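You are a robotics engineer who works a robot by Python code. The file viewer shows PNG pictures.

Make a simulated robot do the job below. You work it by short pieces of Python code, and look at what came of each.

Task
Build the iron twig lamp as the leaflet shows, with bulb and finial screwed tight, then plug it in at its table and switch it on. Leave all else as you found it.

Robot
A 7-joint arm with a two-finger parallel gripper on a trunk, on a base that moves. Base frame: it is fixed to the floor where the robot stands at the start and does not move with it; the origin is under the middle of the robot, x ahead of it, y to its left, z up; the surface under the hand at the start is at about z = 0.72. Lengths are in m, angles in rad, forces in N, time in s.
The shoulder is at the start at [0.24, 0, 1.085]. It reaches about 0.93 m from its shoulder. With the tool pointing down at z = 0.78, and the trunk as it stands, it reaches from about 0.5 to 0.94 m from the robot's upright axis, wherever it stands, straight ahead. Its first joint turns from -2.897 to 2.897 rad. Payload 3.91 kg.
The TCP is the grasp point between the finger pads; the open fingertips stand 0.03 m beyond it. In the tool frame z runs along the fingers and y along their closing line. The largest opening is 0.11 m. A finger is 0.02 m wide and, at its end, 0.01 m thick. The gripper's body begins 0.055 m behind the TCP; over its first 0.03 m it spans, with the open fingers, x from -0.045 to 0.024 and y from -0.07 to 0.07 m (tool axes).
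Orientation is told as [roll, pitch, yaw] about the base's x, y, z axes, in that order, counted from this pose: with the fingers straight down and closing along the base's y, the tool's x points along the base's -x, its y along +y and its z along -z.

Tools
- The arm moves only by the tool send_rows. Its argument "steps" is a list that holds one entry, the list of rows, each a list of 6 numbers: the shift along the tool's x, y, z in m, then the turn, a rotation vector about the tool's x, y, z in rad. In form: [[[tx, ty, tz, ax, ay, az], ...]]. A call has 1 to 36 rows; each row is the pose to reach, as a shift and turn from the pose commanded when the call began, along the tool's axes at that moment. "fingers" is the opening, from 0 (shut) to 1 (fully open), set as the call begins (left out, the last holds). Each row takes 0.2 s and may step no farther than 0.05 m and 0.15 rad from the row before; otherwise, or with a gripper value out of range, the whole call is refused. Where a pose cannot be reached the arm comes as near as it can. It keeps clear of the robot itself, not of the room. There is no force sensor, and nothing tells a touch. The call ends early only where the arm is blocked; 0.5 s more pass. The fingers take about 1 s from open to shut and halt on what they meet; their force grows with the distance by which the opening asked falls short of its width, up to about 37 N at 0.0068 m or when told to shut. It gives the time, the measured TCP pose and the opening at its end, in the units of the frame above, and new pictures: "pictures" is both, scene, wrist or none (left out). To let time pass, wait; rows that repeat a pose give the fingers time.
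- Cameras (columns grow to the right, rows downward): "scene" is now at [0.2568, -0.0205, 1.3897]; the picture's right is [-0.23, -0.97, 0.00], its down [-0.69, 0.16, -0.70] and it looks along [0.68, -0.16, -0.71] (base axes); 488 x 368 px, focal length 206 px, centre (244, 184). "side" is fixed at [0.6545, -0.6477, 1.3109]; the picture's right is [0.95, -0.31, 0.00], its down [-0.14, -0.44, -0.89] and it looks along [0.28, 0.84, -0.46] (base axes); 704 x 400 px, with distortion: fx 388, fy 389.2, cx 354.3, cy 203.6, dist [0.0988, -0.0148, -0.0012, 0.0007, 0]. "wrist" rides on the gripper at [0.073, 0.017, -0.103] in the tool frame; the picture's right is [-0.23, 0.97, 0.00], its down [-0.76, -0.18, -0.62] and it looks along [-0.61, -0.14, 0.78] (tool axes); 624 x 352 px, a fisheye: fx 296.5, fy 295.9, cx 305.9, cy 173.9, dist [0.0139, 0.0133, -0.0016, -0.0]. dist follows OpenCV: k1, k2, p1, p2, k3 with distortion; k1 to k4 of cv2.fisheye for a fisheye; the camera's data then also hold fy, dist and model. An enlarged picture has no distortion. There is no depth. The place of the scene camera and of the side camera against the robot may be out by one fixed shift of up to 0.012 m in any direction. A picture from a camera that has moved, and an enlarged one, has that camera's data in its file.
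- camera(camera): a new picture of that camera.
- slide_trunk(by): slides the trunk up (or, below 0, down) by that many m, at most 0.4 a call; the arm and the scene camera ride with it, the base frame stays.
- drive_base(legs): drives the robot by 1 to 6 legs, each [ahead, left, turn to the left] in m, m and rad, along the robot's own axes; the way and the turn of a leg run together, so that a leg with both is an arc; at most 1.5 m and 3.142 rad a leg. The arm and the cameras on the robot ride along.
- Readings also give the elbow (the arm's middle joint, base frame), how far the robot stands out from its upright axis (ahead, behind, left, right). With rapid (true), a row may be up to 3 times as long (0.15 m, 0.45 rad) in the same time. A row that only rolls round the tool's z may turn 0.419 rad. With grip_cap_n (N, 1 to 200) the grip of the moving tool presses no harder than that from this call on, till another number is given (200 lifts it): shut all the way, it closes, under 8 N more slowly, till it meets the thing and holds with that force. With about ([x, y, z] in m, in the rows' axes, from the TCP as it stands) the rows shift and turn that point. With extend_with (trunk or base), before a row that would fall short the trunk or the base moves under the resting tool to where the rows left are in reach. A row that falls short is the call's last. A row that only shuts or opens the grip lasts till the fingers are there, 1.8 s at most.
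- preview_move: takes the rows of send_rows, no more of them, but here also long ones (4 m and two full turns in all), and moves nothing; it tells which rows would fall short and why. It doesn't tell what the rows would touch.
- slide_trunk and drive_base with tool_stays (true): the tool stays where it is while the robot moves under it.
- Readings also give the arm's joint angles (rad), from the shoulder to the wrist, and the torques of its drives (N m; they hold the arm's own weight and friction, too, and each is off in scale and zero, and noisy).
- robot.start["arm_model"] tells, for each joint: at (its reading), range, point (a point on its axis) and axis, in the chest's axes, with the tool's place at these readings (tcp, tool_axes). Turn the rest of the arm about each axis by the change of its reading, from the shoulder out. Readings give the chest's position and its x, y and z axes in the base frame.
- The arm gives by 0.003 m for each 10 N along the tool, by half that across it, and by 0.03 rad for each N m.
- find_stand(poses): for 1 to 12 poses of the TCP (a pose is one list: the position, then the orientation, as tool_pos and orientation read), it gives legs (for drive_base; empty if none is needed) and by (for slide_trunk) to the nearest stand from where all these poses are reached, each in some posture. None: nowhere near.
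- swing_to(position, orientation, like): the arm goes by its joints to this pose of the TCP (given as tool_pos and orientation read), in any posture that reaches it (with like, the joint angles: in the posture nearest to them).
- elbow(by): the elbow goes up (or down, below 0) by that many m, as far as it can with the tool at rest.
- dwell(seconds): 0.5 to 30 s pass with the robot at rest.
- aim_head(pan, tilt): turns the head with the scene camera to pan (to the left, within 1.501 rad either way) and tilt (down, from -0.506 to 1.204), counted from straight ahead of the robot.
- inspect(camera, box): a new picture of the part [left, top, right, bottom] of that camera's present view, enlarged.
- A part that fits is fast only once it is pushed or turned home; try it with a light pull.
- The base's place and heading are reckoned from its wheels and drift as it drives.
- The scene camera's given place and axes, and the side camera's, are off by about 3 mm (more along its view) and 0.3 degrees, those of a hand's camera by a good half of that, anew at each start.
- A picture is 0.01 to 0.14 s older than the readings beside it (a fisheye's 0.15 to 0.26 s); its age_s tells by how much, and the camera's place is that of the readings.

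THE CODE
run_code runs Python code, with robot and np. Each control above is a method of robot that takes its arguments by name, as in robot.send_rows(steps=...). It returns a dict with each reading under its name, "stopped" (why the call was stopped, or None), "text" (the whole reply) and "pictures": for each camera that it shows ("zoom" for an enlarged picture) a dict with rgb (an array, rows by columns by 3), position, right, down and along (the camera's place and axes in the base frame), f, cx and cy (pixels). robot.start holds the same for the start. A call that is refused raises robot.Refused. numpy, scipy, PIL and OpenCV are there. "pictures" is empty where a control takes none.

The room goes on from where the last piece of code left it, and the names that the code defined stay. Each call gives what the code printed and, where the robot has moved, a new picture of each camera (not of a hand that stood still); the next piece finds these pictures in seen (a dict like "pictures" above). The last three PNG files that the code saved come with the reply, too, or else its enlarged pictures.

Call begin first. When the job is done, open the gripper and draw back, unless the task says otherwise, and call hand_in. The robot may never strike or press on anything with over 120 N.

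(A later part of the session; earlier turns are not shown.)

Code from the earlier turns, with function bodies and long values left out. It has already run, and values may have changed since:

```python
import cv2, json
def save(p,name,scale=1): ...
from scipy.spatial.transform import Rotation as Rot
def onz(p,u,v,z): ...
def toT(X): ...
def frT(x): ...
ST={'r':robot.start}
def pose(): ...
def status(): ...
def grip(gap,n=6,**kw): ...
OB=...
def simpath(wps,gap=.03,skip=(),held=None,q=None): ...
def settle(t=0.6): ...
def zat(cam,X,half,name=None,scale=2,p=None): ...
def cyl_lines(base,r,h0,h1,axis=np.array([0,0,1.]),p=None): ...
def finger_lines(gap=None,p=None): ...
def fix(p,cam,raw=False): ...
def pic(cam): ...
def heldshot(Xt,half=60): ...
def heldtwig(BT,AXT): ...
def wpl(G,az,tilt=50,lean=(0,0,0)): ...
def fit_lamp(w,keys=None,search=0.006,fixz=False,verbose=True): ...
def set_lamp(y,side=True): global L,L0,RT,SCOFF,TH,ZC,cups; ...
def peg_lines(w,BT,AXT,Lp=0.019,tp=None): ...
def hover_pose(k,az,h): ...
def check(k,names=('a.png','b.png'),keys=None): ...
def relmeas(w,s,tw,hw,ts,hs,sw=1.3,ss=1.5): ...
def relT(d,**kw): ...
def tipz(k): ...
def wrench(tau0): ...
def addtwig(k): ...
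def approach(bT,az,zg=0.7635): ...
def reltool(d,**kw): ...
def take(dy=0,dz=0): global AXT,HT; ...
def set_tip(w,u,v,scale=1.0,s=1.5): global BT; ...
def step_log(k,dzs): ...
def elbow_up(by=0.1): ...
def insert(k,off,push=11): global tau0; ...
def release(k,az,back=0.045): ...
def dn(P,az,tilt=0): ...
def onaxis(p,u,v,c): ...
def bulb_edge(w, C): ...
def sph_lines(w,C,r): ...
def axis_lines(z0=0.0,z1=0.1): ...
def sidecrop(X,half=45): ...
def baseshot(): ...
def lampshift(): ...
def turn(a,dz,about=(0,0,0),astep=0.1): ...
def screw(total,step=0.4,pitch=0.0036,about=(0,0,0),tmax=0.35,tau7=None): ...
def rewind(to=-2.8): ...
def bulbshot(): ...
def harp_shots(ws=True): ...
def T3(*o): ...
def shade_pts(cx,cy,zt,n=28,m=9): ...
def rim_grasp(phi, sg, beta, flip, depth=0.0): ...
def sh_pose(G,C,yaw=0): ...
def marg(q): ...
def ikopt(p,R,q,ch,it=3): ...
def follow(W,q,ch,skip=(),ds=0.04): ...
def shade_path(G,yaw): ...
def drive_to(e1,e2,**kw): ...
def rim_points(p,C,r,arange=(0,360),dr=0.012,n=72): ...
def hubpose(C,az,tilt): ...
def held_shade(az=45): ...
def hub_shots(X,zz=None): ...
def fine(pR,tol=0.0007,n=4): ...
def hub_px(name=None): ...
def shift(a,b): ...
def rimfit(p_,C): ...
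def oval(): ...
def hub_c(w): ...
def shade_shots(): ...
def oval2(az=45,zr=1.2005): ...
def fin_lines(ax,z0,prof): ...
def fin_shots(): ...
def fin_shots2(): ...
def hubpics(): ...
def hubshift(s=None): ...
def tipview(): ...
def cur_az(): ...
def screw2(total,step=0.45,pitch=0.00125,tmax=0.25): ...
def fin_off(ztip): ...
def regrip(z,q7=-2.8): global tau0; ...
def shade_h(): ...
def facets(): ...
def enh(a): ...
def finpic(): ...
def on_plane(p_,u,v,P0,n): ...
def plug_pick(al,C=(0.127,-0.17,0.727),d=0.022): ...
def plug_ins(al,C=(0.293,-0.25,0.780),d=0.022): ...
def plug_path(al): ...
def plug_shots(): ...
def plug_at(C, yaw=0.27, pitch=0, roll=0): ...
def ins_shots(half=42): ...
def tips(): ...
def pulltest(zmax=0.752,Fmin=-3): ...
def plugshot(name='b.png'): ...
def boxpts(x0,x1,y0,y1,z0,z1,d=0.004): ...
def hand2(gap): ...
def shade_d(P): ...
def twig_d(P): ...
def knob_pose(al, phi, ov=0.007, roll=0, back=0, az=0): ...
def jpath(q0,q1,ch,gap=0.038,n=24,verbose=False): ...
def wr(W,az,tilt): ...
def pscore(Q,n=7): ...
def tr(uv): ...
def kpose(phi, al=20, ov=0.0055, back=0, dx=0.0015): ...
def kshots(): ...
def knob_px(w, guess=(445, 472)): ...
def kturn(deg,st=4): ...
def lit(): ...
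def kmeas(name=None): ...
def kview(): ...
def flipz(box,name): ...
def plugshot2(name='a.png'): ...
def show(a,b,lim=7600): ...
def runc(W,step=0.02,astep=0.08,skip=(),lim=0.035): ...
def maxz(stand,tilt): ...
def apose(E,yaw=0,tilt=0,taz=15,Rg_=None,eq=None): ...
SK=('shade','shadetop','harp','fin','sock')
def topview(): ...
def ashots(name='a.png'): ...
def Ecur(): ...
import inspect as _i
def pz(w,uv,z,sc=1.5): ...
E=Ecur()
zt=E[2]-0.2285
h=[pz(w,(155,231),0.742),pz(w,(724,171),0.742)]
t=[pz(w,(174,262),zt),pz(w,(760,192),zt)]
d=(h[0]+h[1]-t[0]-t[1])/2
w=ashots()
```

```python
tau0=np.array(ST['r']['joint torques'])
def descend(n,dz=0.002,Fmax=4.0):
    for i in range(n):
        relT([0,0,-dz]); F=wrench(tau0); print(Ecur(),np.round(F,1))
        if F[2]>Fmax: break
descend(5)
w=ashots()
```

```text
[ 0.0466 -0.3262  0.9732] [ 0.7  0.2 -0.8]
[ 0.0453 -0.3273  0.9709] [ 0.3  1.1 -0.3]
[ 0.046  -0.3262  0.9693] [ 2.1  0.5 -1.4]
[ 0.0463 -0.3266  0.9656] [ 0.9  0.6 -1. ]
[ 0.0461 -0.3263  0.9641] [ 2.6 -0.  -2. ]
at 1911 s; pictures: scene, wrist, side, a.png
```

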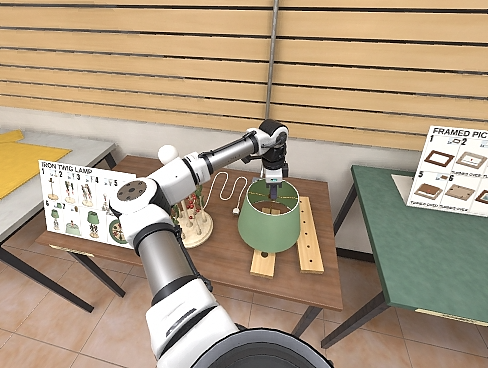

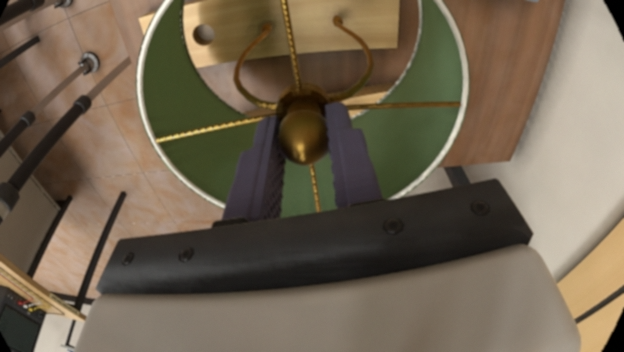

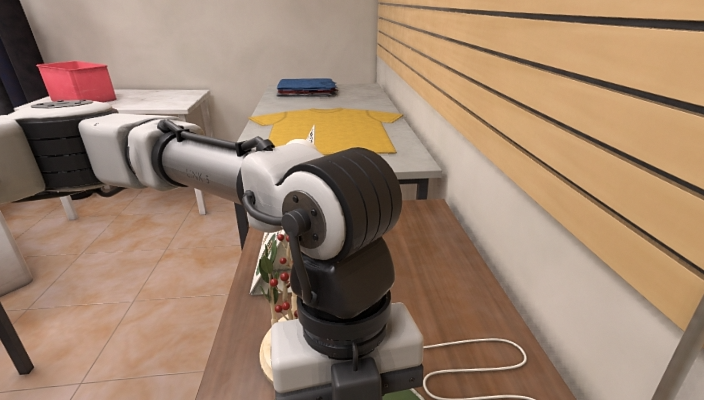

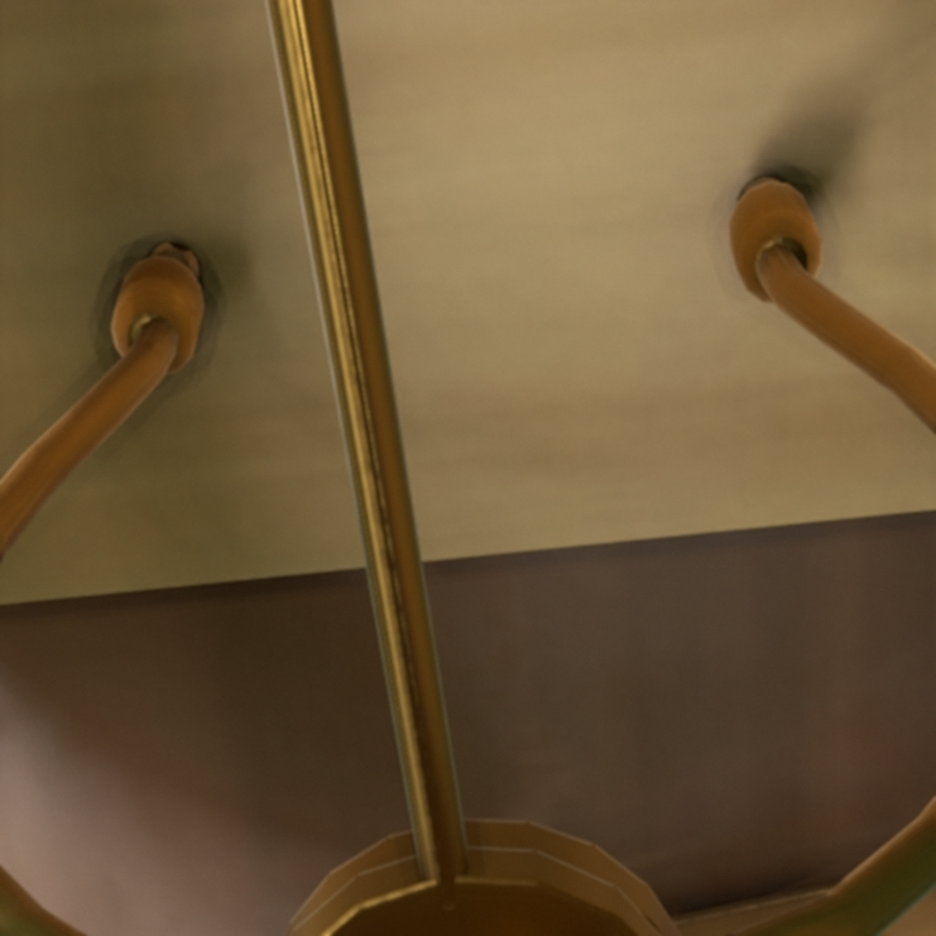

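```python
descend(9,Fmax=1.5)
w=ashots()
```

```text
[ 0.0468 -0.3263  0.9633] [ 0.6  0.2 -1.3]
[ 0.0458 -0.326   0.9608] [ 0.9  0.9 -1. ]
[ 0.0468 -0.3262  0.9596] [ 3.6  0.2 -2.4]
[ 0.0464 -0.327   0.9572] [ 2.3  0.4 -1.7]
[ 0.046  -0.3269  0.9543] [ 2.2  0.5 -1.4]
[ 0.0466 -0.3256  0.9533] [ 3.   0.2 -1. ]
[ 0.0468 -0.3256  0.9531] [ 5.5 -0.1  3.9]
at 1919 s; pictures: scene, wrist, side, a.png
```

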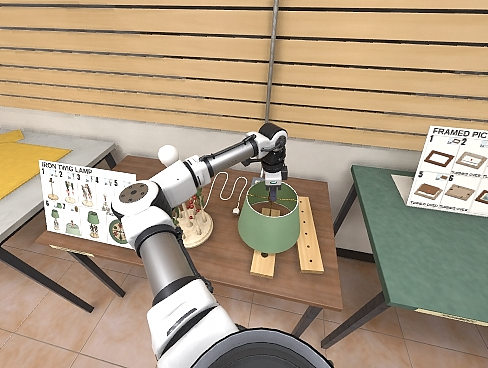

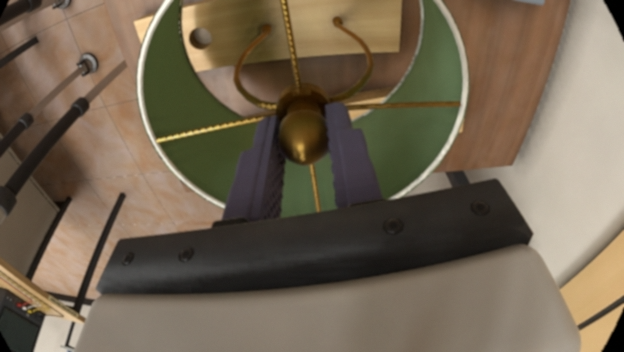

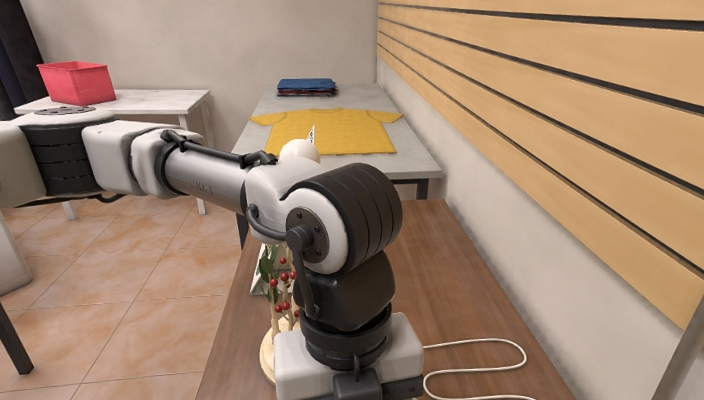

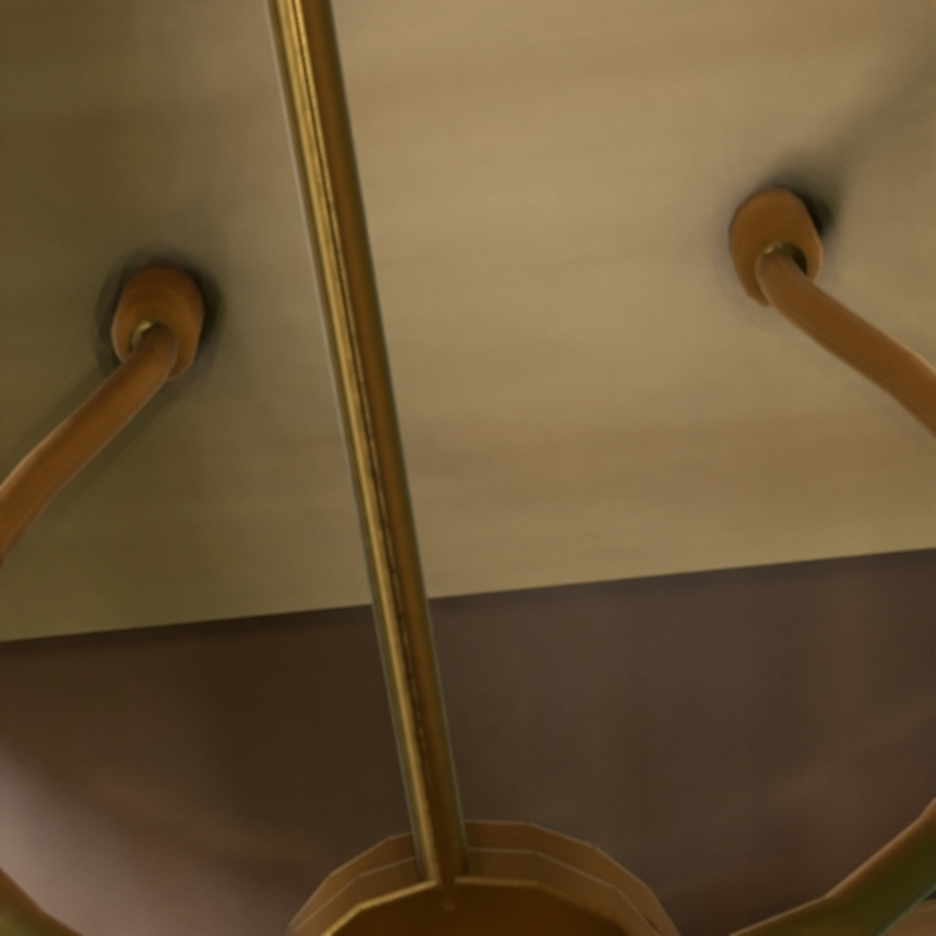

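```python
relT([0,0,0.001]); print(wrench(tau0))
PARK=pose(); print('PARK',toT(PARK[0]),Ecur())
PARKZ=ashots('a0.png'); PARKW=pic('wrist')
grip(0.030,n=8); settle(1.0)
status()
w=ashots()
```

```text
[3.1957 0.517  0.6358]
PARK [ 0.0467 -0.3241  0.9685] [ 0.0469 -0.3257  0.9531]
t 1923.5 T [ 0.0469 -0.3248  0.9666] z_tool(T) [ 0.0126 -0.1041 -0.9945] x_tool(T) [-0.1381  0.9849 -0.1048] gap 0.0303 
 q [-0.927, 1.51, 1.503, 1.703, -1.587, -1.564, 0.665] tau [0.03, 16.22, -9.49, 0.33, -0.12, 0.2, -0.02] elbowT [-0.2394 -0.0789  1.1466] chest z 1.1651
at 1924 s; pictures: scene, wrist, side, a0.png, a.png
```

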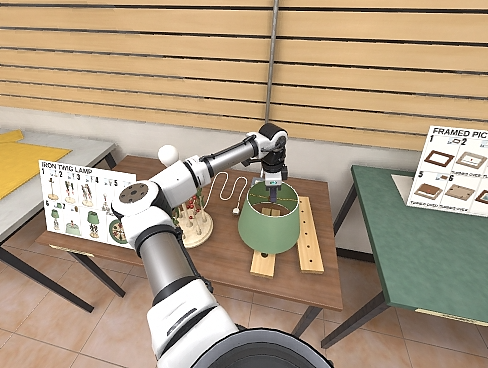

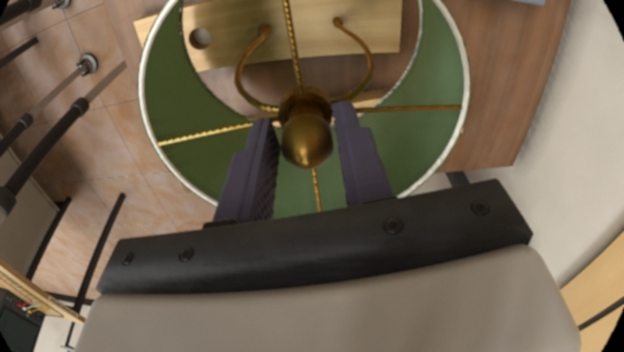

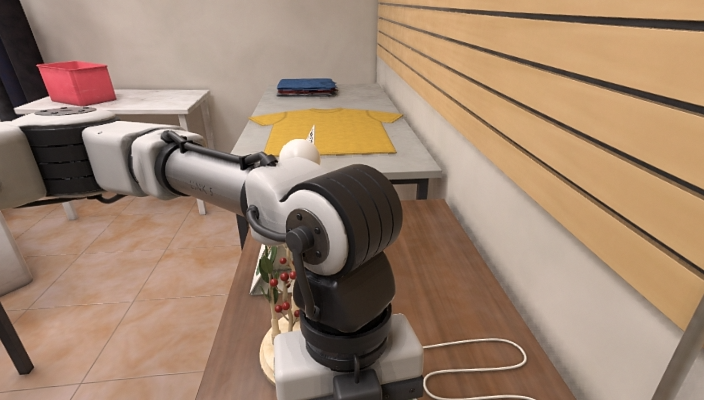

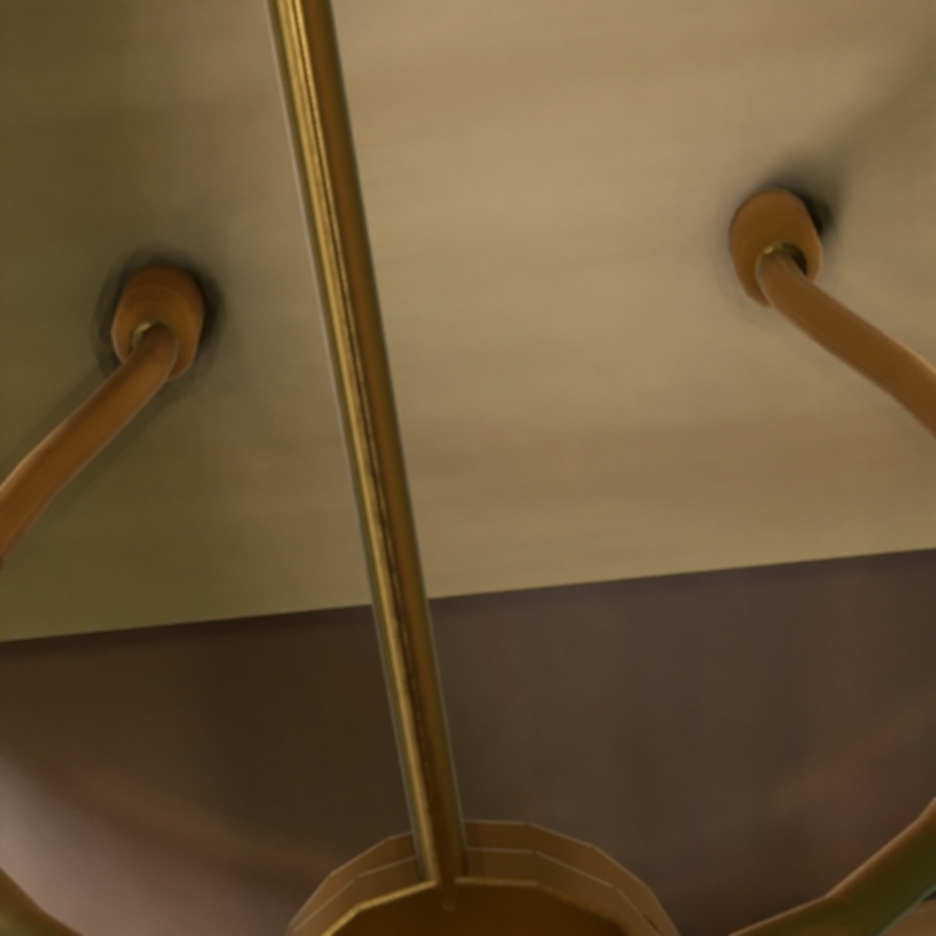

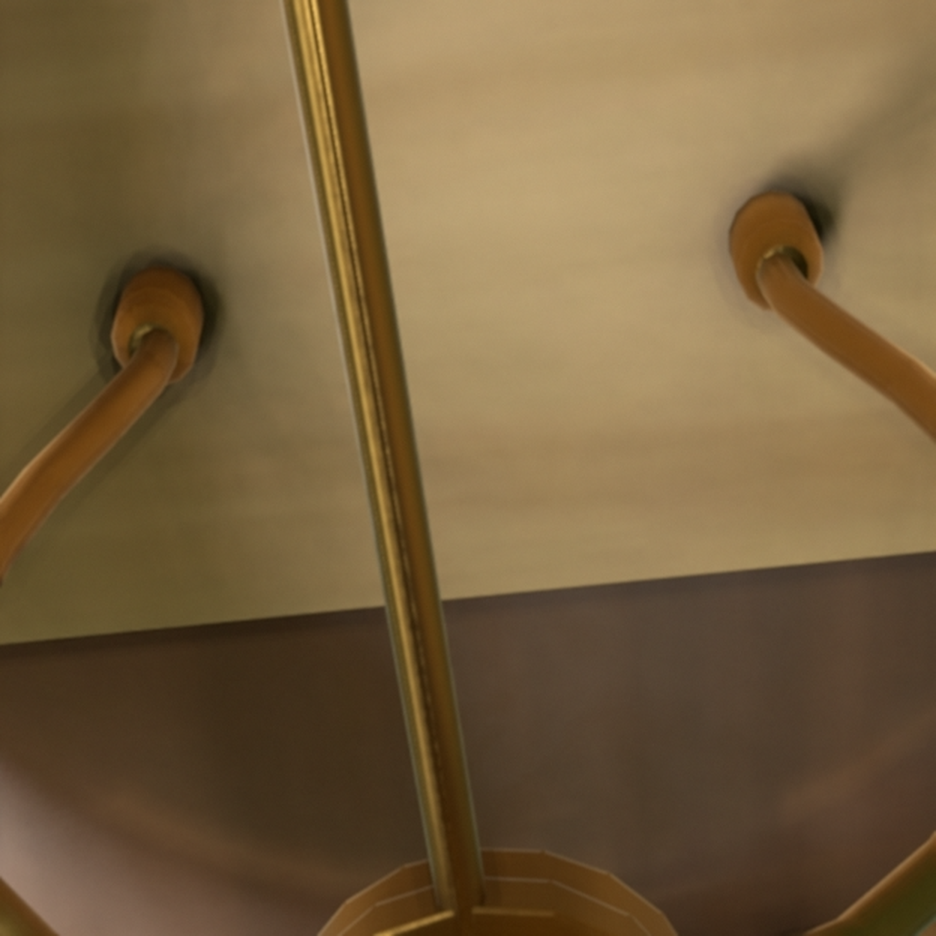

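```python
grip(0.040,n=5); settle(2.0)
PARKW2=pic('wrist'); PARK2=pose()
relT([0,0,0.05]); relT([0,0,0.05]); status()
show(94,96)
```

```text
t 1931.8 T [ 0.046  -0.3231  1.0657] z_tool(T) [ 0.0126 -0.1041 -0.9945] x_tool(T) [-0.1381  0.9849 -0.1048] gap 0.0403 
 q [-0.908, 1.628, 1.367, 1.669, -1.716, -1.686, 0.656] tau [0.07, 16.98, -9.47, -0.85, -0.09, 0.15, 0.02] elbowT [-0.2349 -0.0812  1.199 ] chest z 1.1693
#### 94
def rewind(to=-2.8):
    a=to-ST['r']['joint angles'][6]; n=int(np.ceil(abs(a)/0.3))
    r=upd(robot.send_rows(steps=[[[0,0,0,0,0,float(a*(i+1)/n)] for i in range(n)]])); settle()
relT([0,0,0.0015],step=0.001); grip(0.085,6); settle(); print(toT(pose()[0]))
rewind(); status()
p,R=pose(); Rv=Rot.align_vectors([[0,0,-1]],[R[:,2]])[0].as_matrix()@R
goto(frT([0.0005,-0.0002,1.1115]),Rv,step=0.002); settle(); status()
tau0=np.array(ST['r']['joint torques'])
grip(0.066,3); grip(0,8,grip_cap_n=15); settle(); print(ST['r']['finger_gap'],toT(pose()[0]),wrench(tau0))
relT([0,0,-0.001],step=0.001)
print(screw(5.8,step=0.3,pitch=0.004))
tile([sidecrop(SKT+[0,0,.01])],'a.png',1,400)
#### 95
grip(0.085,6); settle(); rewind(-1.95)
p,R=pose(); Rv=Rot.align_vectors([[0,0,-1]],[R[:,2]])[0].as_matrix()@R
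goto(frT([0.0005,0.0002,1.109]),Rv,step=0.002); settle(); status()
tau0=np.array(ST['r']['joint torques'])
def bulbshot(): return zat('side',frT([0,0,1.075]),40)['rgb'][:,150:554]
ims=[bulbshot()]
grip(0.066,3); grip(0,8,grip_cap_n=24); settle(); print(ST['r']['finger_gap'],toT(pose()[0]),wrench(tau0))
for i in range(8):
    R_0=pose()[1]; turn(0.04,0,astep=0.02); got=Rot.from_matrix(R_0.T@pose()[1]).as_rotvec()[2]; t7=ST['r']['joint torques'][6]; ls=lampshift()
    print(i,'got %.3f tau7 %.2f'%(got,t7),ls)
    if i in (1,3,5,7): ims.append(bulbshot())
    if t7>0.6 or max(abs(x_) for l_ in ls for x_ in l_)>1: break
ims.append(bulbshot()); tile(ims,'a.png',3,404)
at 1932 s; pictures: scene, wrist, side
```

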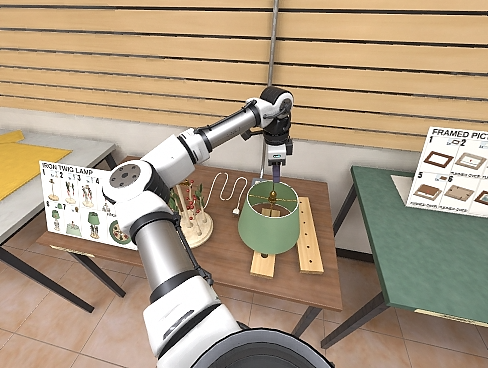

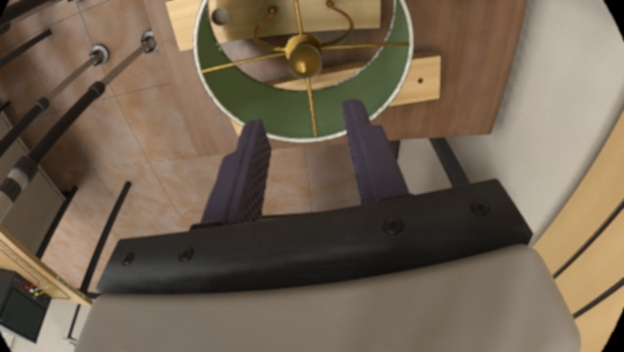

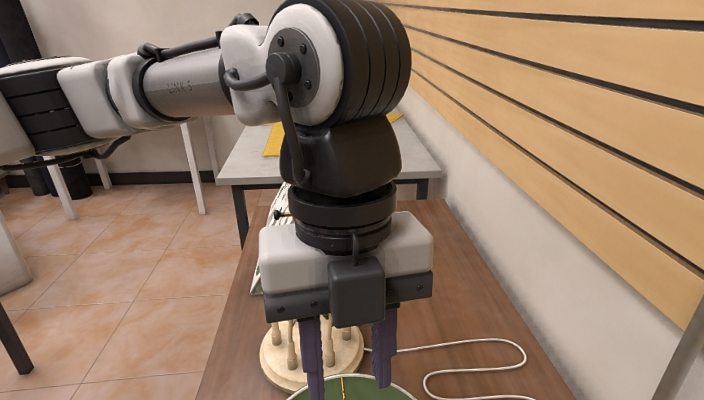

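```python
OB['parked']=np.vstack([OB['shade'],OB['shadetop'],OB['fin']])+np.array([0.047,-0.326,0.953-1.2185,0])
W=[dn([0.04,-0.25,1.21],-82),dn([0.0,0.0,1.21],-82),dn([0.0,0.0,1.17],-82)]
simpath(W,0.085,skip=SK)
```

```text
wp [ 0.04 -0.25  1.21] True arm 0.138 sidecam hand 0.094 parked lim 0.08 j6 [-0.94  1.85  1.23  1.46 -1.83 -1.93  0.83] elb [-0.25 -0.09  1.28]
wp [0.   0.   1.21] True arm 0.139 bulb hand 0.055 bulb lim 0.04 j6 [-1.21  1.83  1.24  1.15 -1.68 -1.97  1.43] elb [-0.33 -0.03  1.27]
wp [0.   0.   1.17] True arm 0.099 bulb hand 0.023 bulb lim 0.05 j6 [-1.24  1.76  1.26  1.24 -1.66 -1.92  1.4 ] elb [-0.34 -0.02  1.25]
at 1932 s; pictures: none, as the robot has not moved
```

```python
grip(0.085,n=4)
ok=runc(W,step=0.02,astep=0.06,skip=SK)
def bulbshot(): return zat('side',frT([0,0,1.075]),40)['rgb'][:,150:554]
z=zat('side',frT([0,0,1.085]),70,'z.png',1.5)
print(lampshift())
```

```text
t 1940.2 T [0.0009 0.0001 1.1695] z_tool(T) [ 0.0061  0.0069 -1.    ] x_tool(T) [-0.1389  0.9903  0.006 ] gap 0.0849 
 q [-1.262, 1.831, 1.358, 1.241, -1.749, -1.845, 1.41] tau [0.22, 19.28, -8.16, -1.22, 0.04, 0.1, 0.02] elbowT [-0.3451 -0.0263  1.2675] chest z 1.1697
(np.float64(0.09768020125613061), 'bulb')
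[(0, 0), (0, 0), (0, 0)]
at 1940 s; pictures: scene, wrist, side, z.png
```

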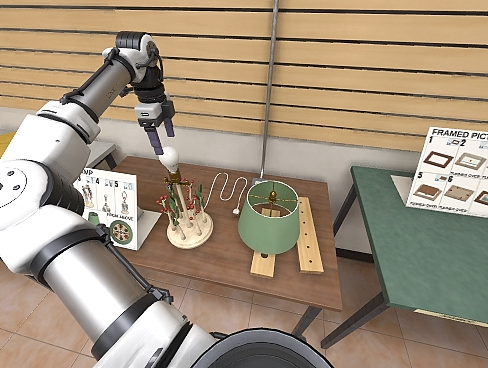

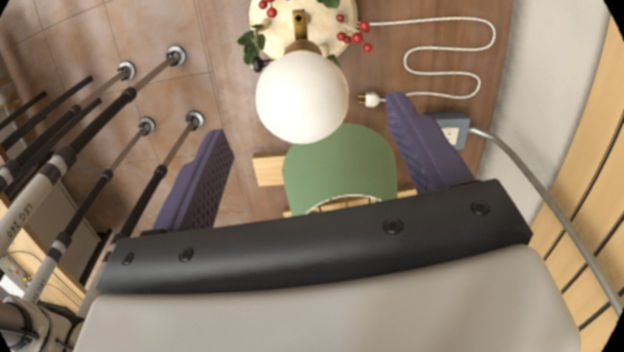

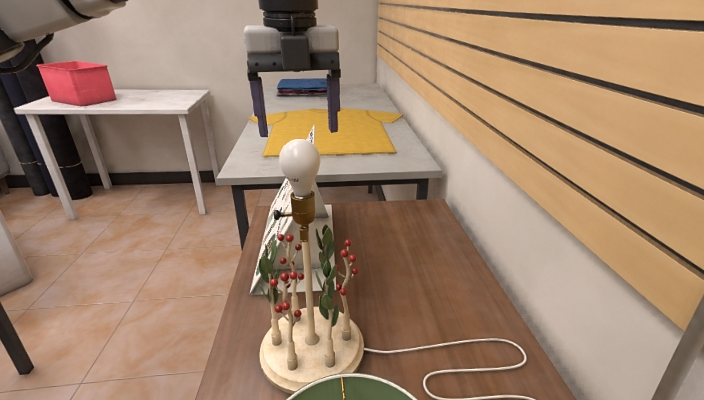

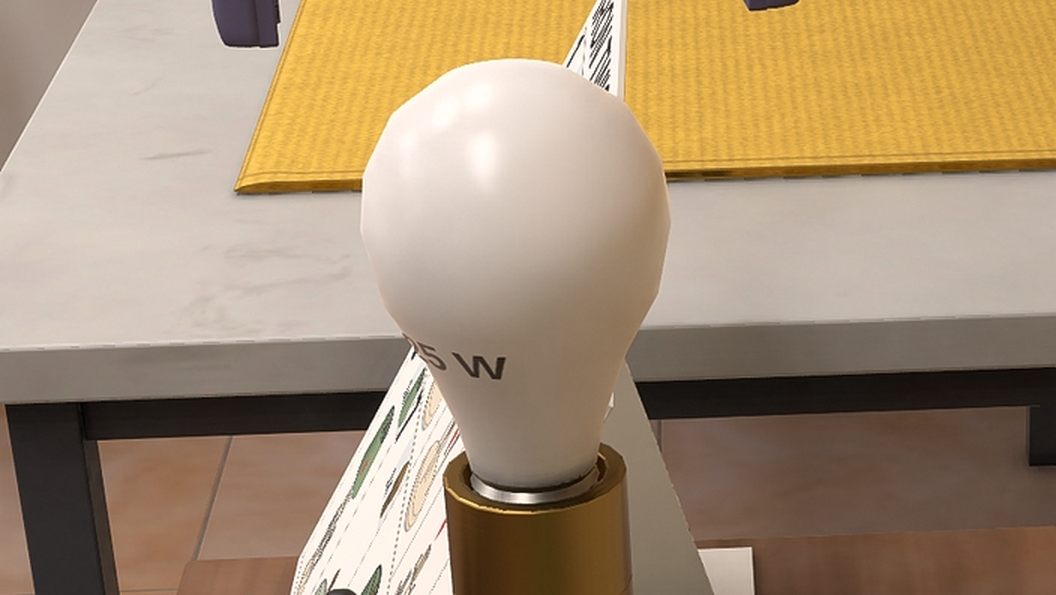

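```python
ok=runc([dn([0.0005,0.0,1.135],-82),dn([0.0005,0.0,1.108],-82)],step=0.008,astep=0.04,skip=SK+('bulb',))
tau0=np.array(ST['r']['joint torques'])
B0=bulbshot()
grip(0.066,3); print(wrench(tau0)); 
z=zat('side',frT([0,0,1.10]),70,'z.png',1.5)
```

```text
t 1943.4 T [0.0005 0.0001 1.1089] z_tool(T) [ 0.0014 -0.0028 -1.    ] x_tool(T) [-0.1389  0.9903 -0.003 ] gap 0.0849 
 q [-1.29, 1.742, 1.405, 1.321, -1.702, -1.772, 1.381] tau [-0.29, 19.41, -8.46, -1.14, -0.02, 0.1, 0.01] elbowT [-0.3538 -0.0181  1.2373] chest z 1.1696
(np.float64(0.18508546271623644), 'stem')
[-1.5286 -0.0738  0.3078]
at 1945 s; pictures: scene, wrist, side, z.png
```

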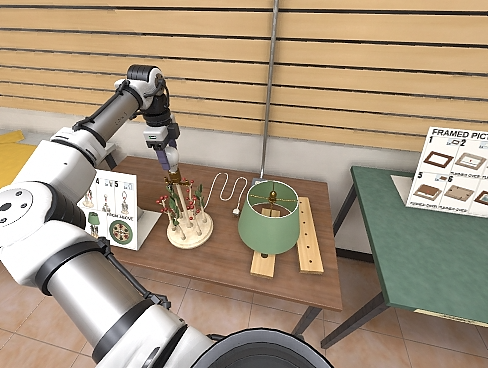

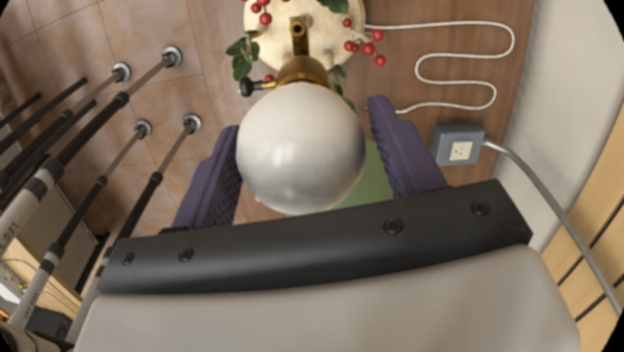

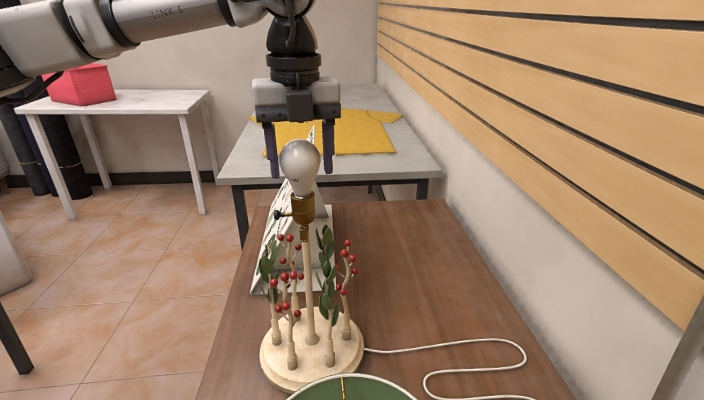

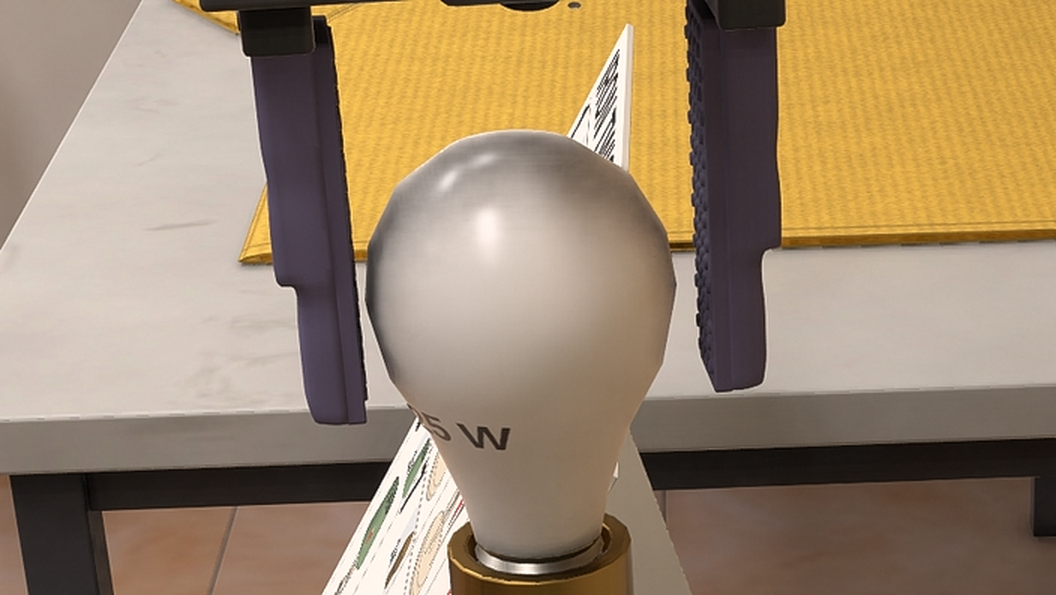

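```python
relT([-0.0013,-0.0002,0])
PB=pic('side')
def bshot(): return zat('side',frT([0,0,1.075]),40,p=PB)['rgb']
BR=bshot(); save(dict(rgb=BR),'b0.png',1.5)
tau0=np.array(ST['r']['joint torques'])
grip(0,8,grip_cap_n=24); settle(); print(ST['r']['finger_gap'],toT(pose()[0]),wrench(tau0),ST['r']['joint torques'][6])
save(dict(rgb=bshot()),'b1.png',1.5)
```

```text
0.0579 [-0.001  -0.0003  1.1088] [ 1.3181  1.7519 -0.3861] 0.02
at 1949 s; pictures: scene, wrist, side, b0.png, b1.png
```

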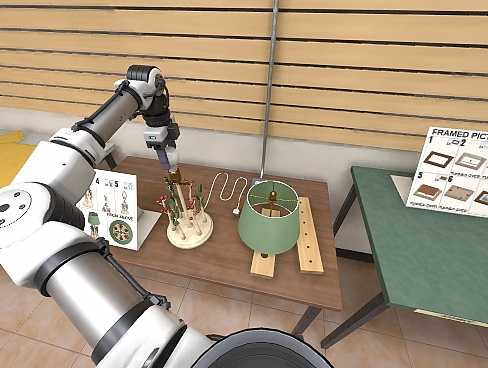

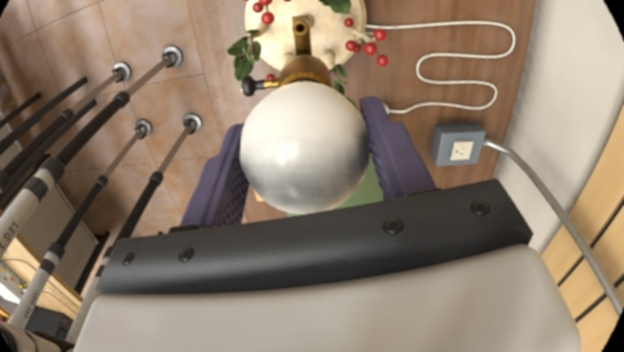

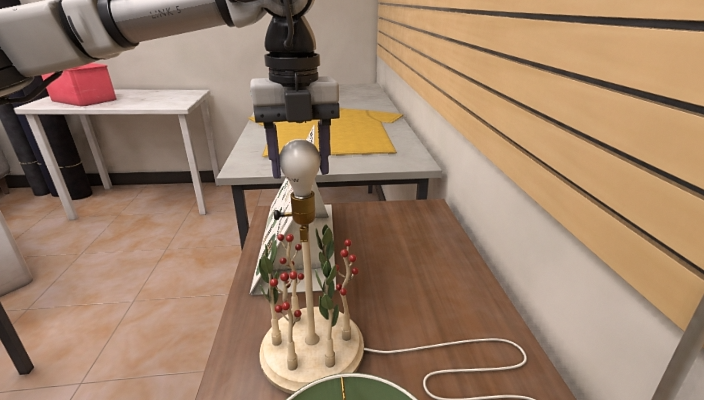

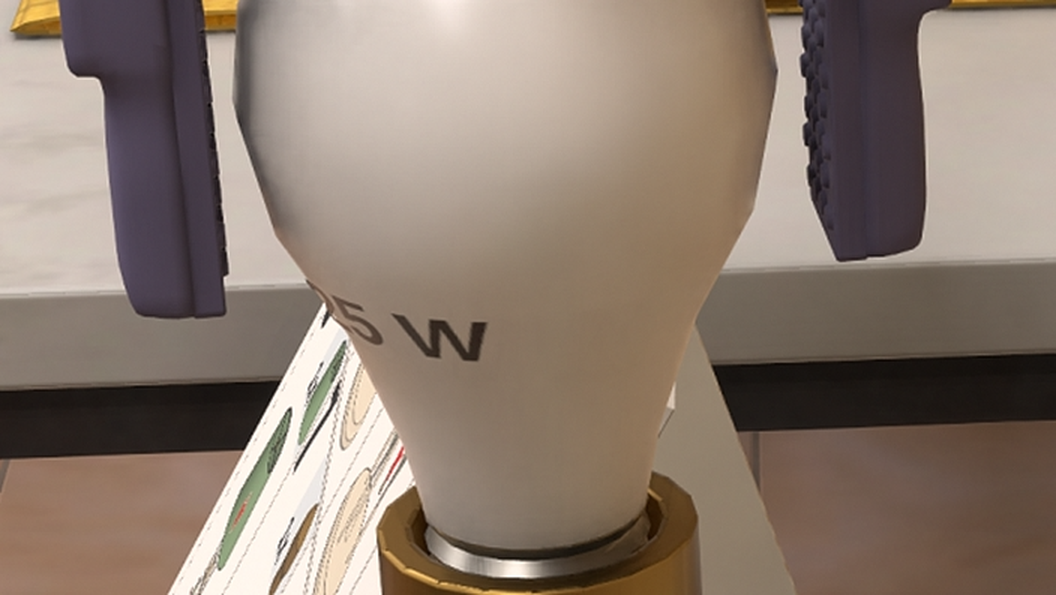

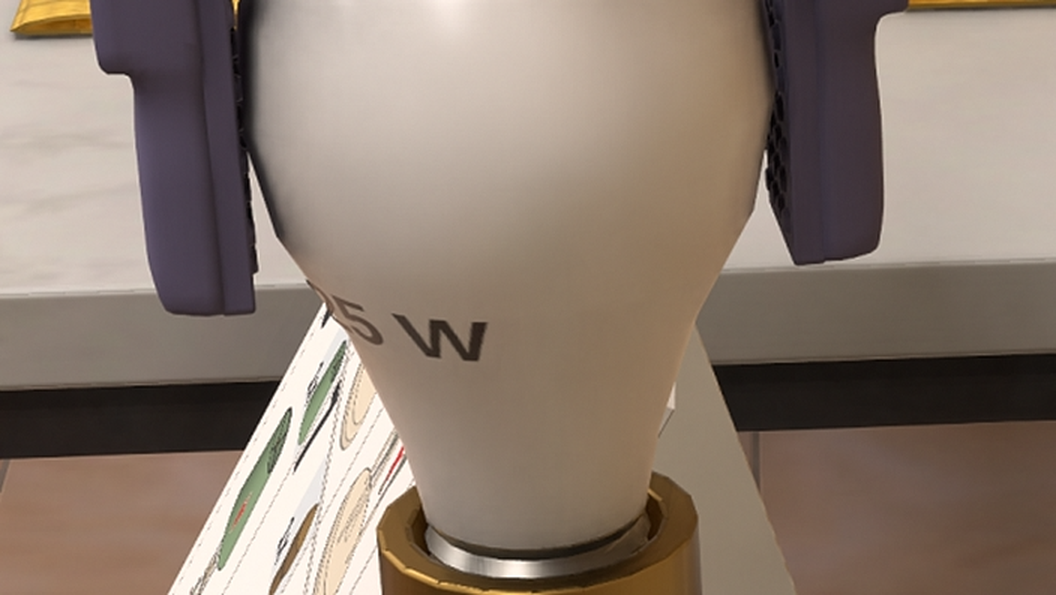

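```python
def labelshift():
    im=cv2.cvtColor(bshot(),cv2.COLOR_RGB2GRAY).astype(np.float32); ref=cv2.cvtColor(BR,cv2.COLOR_RGB2GRAY).astype(np.float32)
    t=ref[205:246,280:335]; m=cv2.matchTemplate(im[185:266,200:375],t,cv2.TM_CCOEFF_NORMED); j=np.unravel_index(m.argmax(),m.shape)
    return int(j[1]-80),int(j[0]-20),round(float(m.max()),2)
RB0=pose()[1]
def tstep(n,a=0.02,tmax=0.7):
    for i in range(n):
        turn(a,0,astep=0.01); got=Rot.from_matrix(RB0.T@pose()[1]).as_rotvec()[2]; t7=ST['r']['joint torques'][6]; ls=lampshift()
        print(i,'hand %.3f tau7 %.2f gap %.4f'%(got,t7,ST['r']['finger_gap']),labelshift(),ls,np.round(wrench(tau0),1))
        if abs(t7)>tmax or max(abs(x_) for l_ in ls for x_ in l_)>1: break
tstep(10)
save(dict(rgb=bshot()),'b1.png',1.5)
```

```text
0 hand 0.002 tau7 0.51 gap 0.0579 (0, 0, 0.99) [(0, 0), (0, 0), (0, 0)] [-0.   1.2  0.9]
1 hand 0.020 tau7 0.75 gap 0.0579 (0, 0, 0.99) [(0, 0), (0, 0), (0, 0)] [-2.4 -0.9  1.4]
at 1951 s; pictures: scene, wrist, side, b1.png
```

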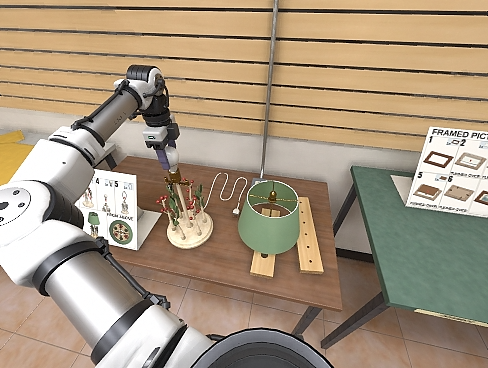

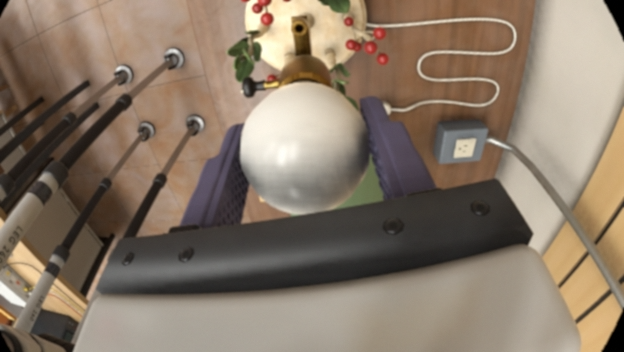

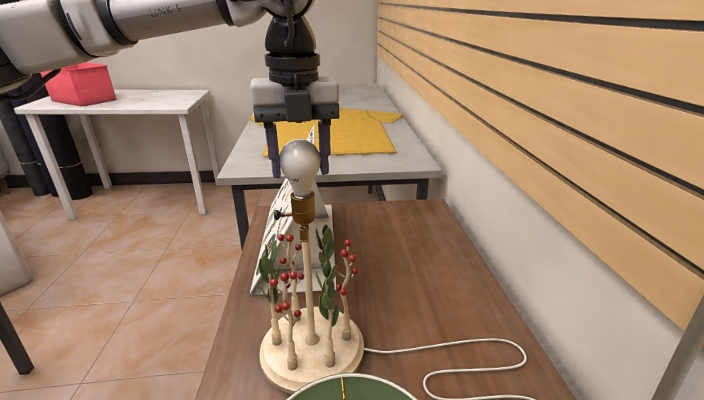

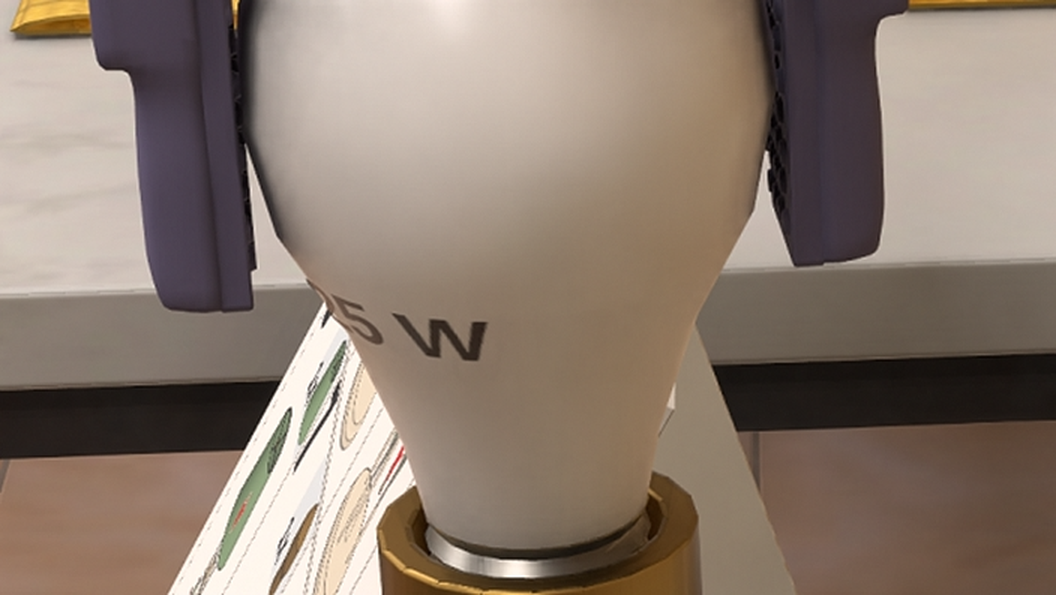

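```python
def tstep(n,a=0.02,tmax=0.7,tmin=-0.7,stoplabel=None):
    for i in range(n):
        turn(a,0,astep=0.01); got=Rot.from_matrix(RB0.T@pose()[1]).as_rotvec()[2]; t7=ST['r']['joint torques'][6]; ls=lampshift(); lb=labelshift()
        print(i,'hand %.3f tau7 %.2f gap %.4f'%(got,t7,ST['r']['finger_gap']),lb,ls,np.round(wrench(tau0),1))
        if (a>0 and t7>tmax) or (a<0 and t7<tmin) or max(abs(x_) for l_ in ls for x_ in l_)>1: break
        if stoplabel is not None and abs(lb[0])>=stoplabel: break
tstep(12,a=-0.005,tmin=-0.28,stoplabel=2)
```

```text
0 hand 0.020 tau7 0.49 gap 0.0579 (0, 0, 0.99) [(0, 0), (0, 0), (0, 0)] [-1.4  0.6 -0.6]
1 hand 0.020 tau7 0.59 gap 0.0579 (0, 0, 1.0) [(0, 0), (0, 0), (0, 0)] [0.4 1.8 2.9]
2 hand 0.020 tau7 0.32 gap 0.0579 (0, 0, 1.0) [(0, 0), (0, 0), (0, 0)] [1.9 2.  2.5]
3 hand 0.020 tau7 0.08 gap 0.0579 (0, 0, 1.0) [(0, 0), (0, 0), (0, 0)] [1.8 1.4 3.1]
4 hand 0.020 tau7 0.08 gap 0.0579 (0, 0, 1.0) [(0, 0), (0, 0), (0, 0)] [0.5 0.9 2.5]
5 hand 0.014 tau7 -0.08 gap 0.0579 (1, 0, 1.0) [(0, 0), (0, 0), (0, 0)] [-3.7 -0.4  2.9]
6 hand 0.010 tau7 -0.19 gap 0.0579 (1, 0, 1.0) [(0, 0), (0, 0), (0, 0)] [-0.5  0.1  3. ]
7 hand 0.005 tau7 -0.14 gap 0.0579 (2, 0, 1.0) [(0, 0), (0, 0), (0, 0)] [-1.1 -0.4  1.1]
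at 1958 s; pictures: scene, wrist, side, 3754_zoom.png, 3757_zoom.png, 3758_zoom.png
```

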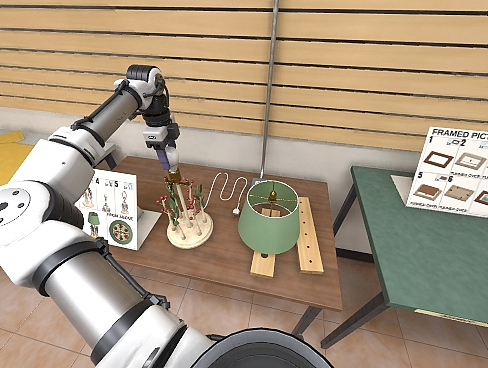

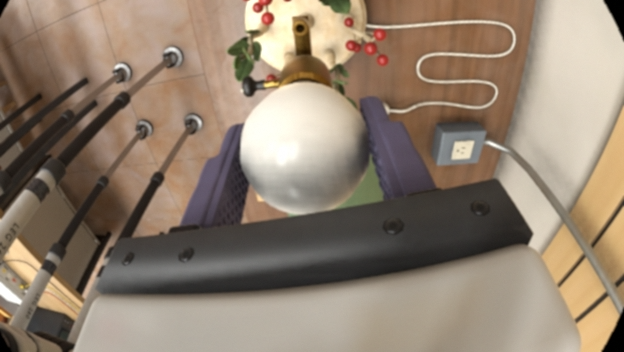

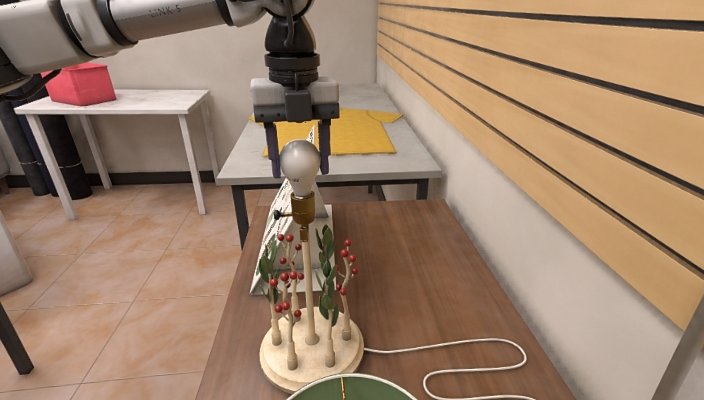

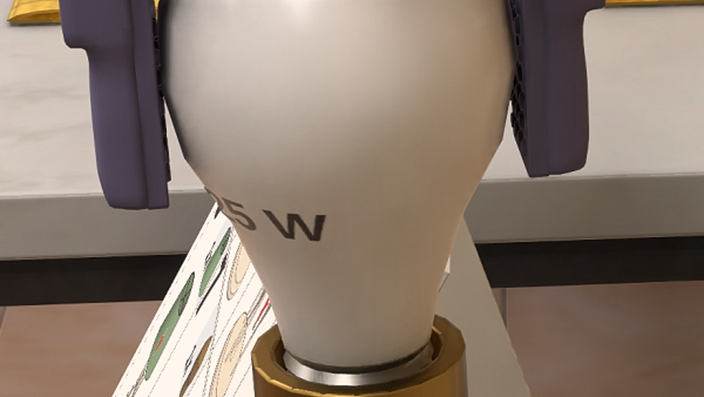

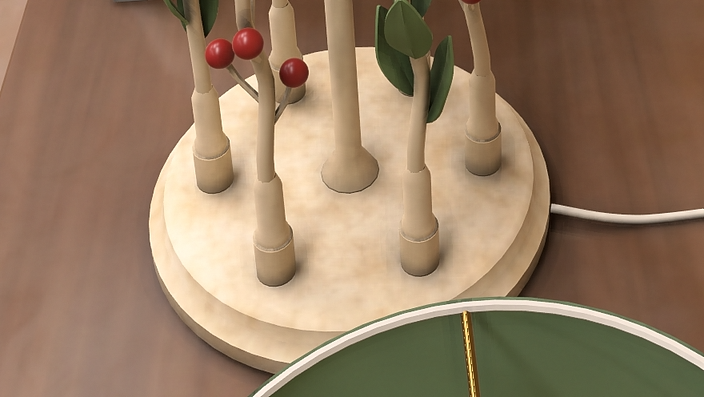

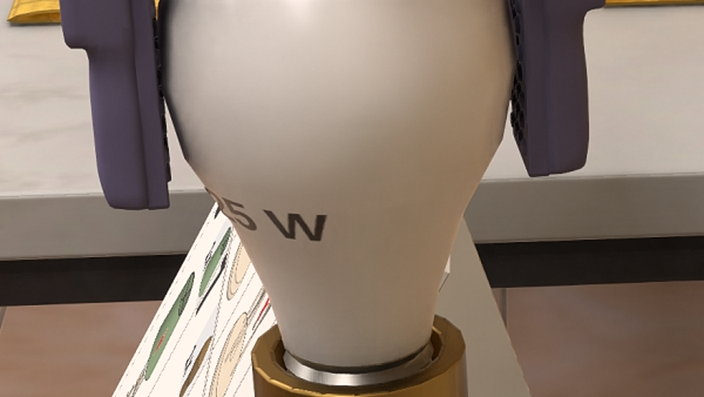

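```python
def t7avg(n=4):
    v=[ST['r']['joint torques'][6]]
    for i in range(n-1): settle(0.5); v.append(ST['r']['joint torques'][6])
    return np.mean(v),np.std(v)
LOG=[]
for i in range(12):
    a=-0.04; turn(a,a*0.004/(2*np.pi),astep=0.02); got=Rot.from_matrix(RB0.T@pose()[1]).as_rotvec()[2]; m,s=t7avg(3)
    print(i,'hand %.3f tau7 %.2f +-%.2f'%(got,m,s),labelshift(),np.round(wrench(tau0),1)); LOG.append((got,m))
save(dict(rgb=bshot()),'b1.png',1.5)
```

```text
0 hand -0.033 tau7 -0.10 +-0.02 (7, 0, 0.97) [1.  0.5 2.9]
1 hand -0.074 tau7 -0.11 +-0.02 (13, 1, 0.94) [0.3 0.7 3.1]
2 hand -0.112 tau7 -0.12 +-0.02 (18, 1, 0.9) [-0.5  0.3  3.5]
3 hand -0.155 tau7 -0.11 +-0.01 (24, 1, 0.87) [2.  1.  3.3]
4 hand -0.198 tau7 -0.07 +-0.01 (31, 1, 0.84) [0.6 1.1 3.1]
5 hand -0.234 tau7 -0.08 +-0.01 (36, 0, 0.8) [-0.2  0.4  3.4]
6 hand -0.279 tau7 -0.08 +-0.01 (40, 0, 0.6) [-1.1  0.6  3. ]
7 hand -0.318 tau7 -0.07 +-0.02 (20, 0, 0.54) [-1.2 -0.6  3.4]
8 hand -0.356 tau7 -0.07 +-0.02 (26, 0, 0.56) [-1.5  0.2  3.2]
9 hand -0.399 tau7 -0.04 +-0.02 (32, -1, 0.51) [0.6 3.  3.8]
10 hand -0.437 tau7 -0.05 +-0.01 (37, -1, 0.46) [-0.1  0.3  3.1]
11 hand -0.478 tau7 -0.00 +-0.03 (-5, -1, 0.4) [0.3 0.9 3.1]
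at 1983 s; pictures: scene, wrist, side, b1.png
```

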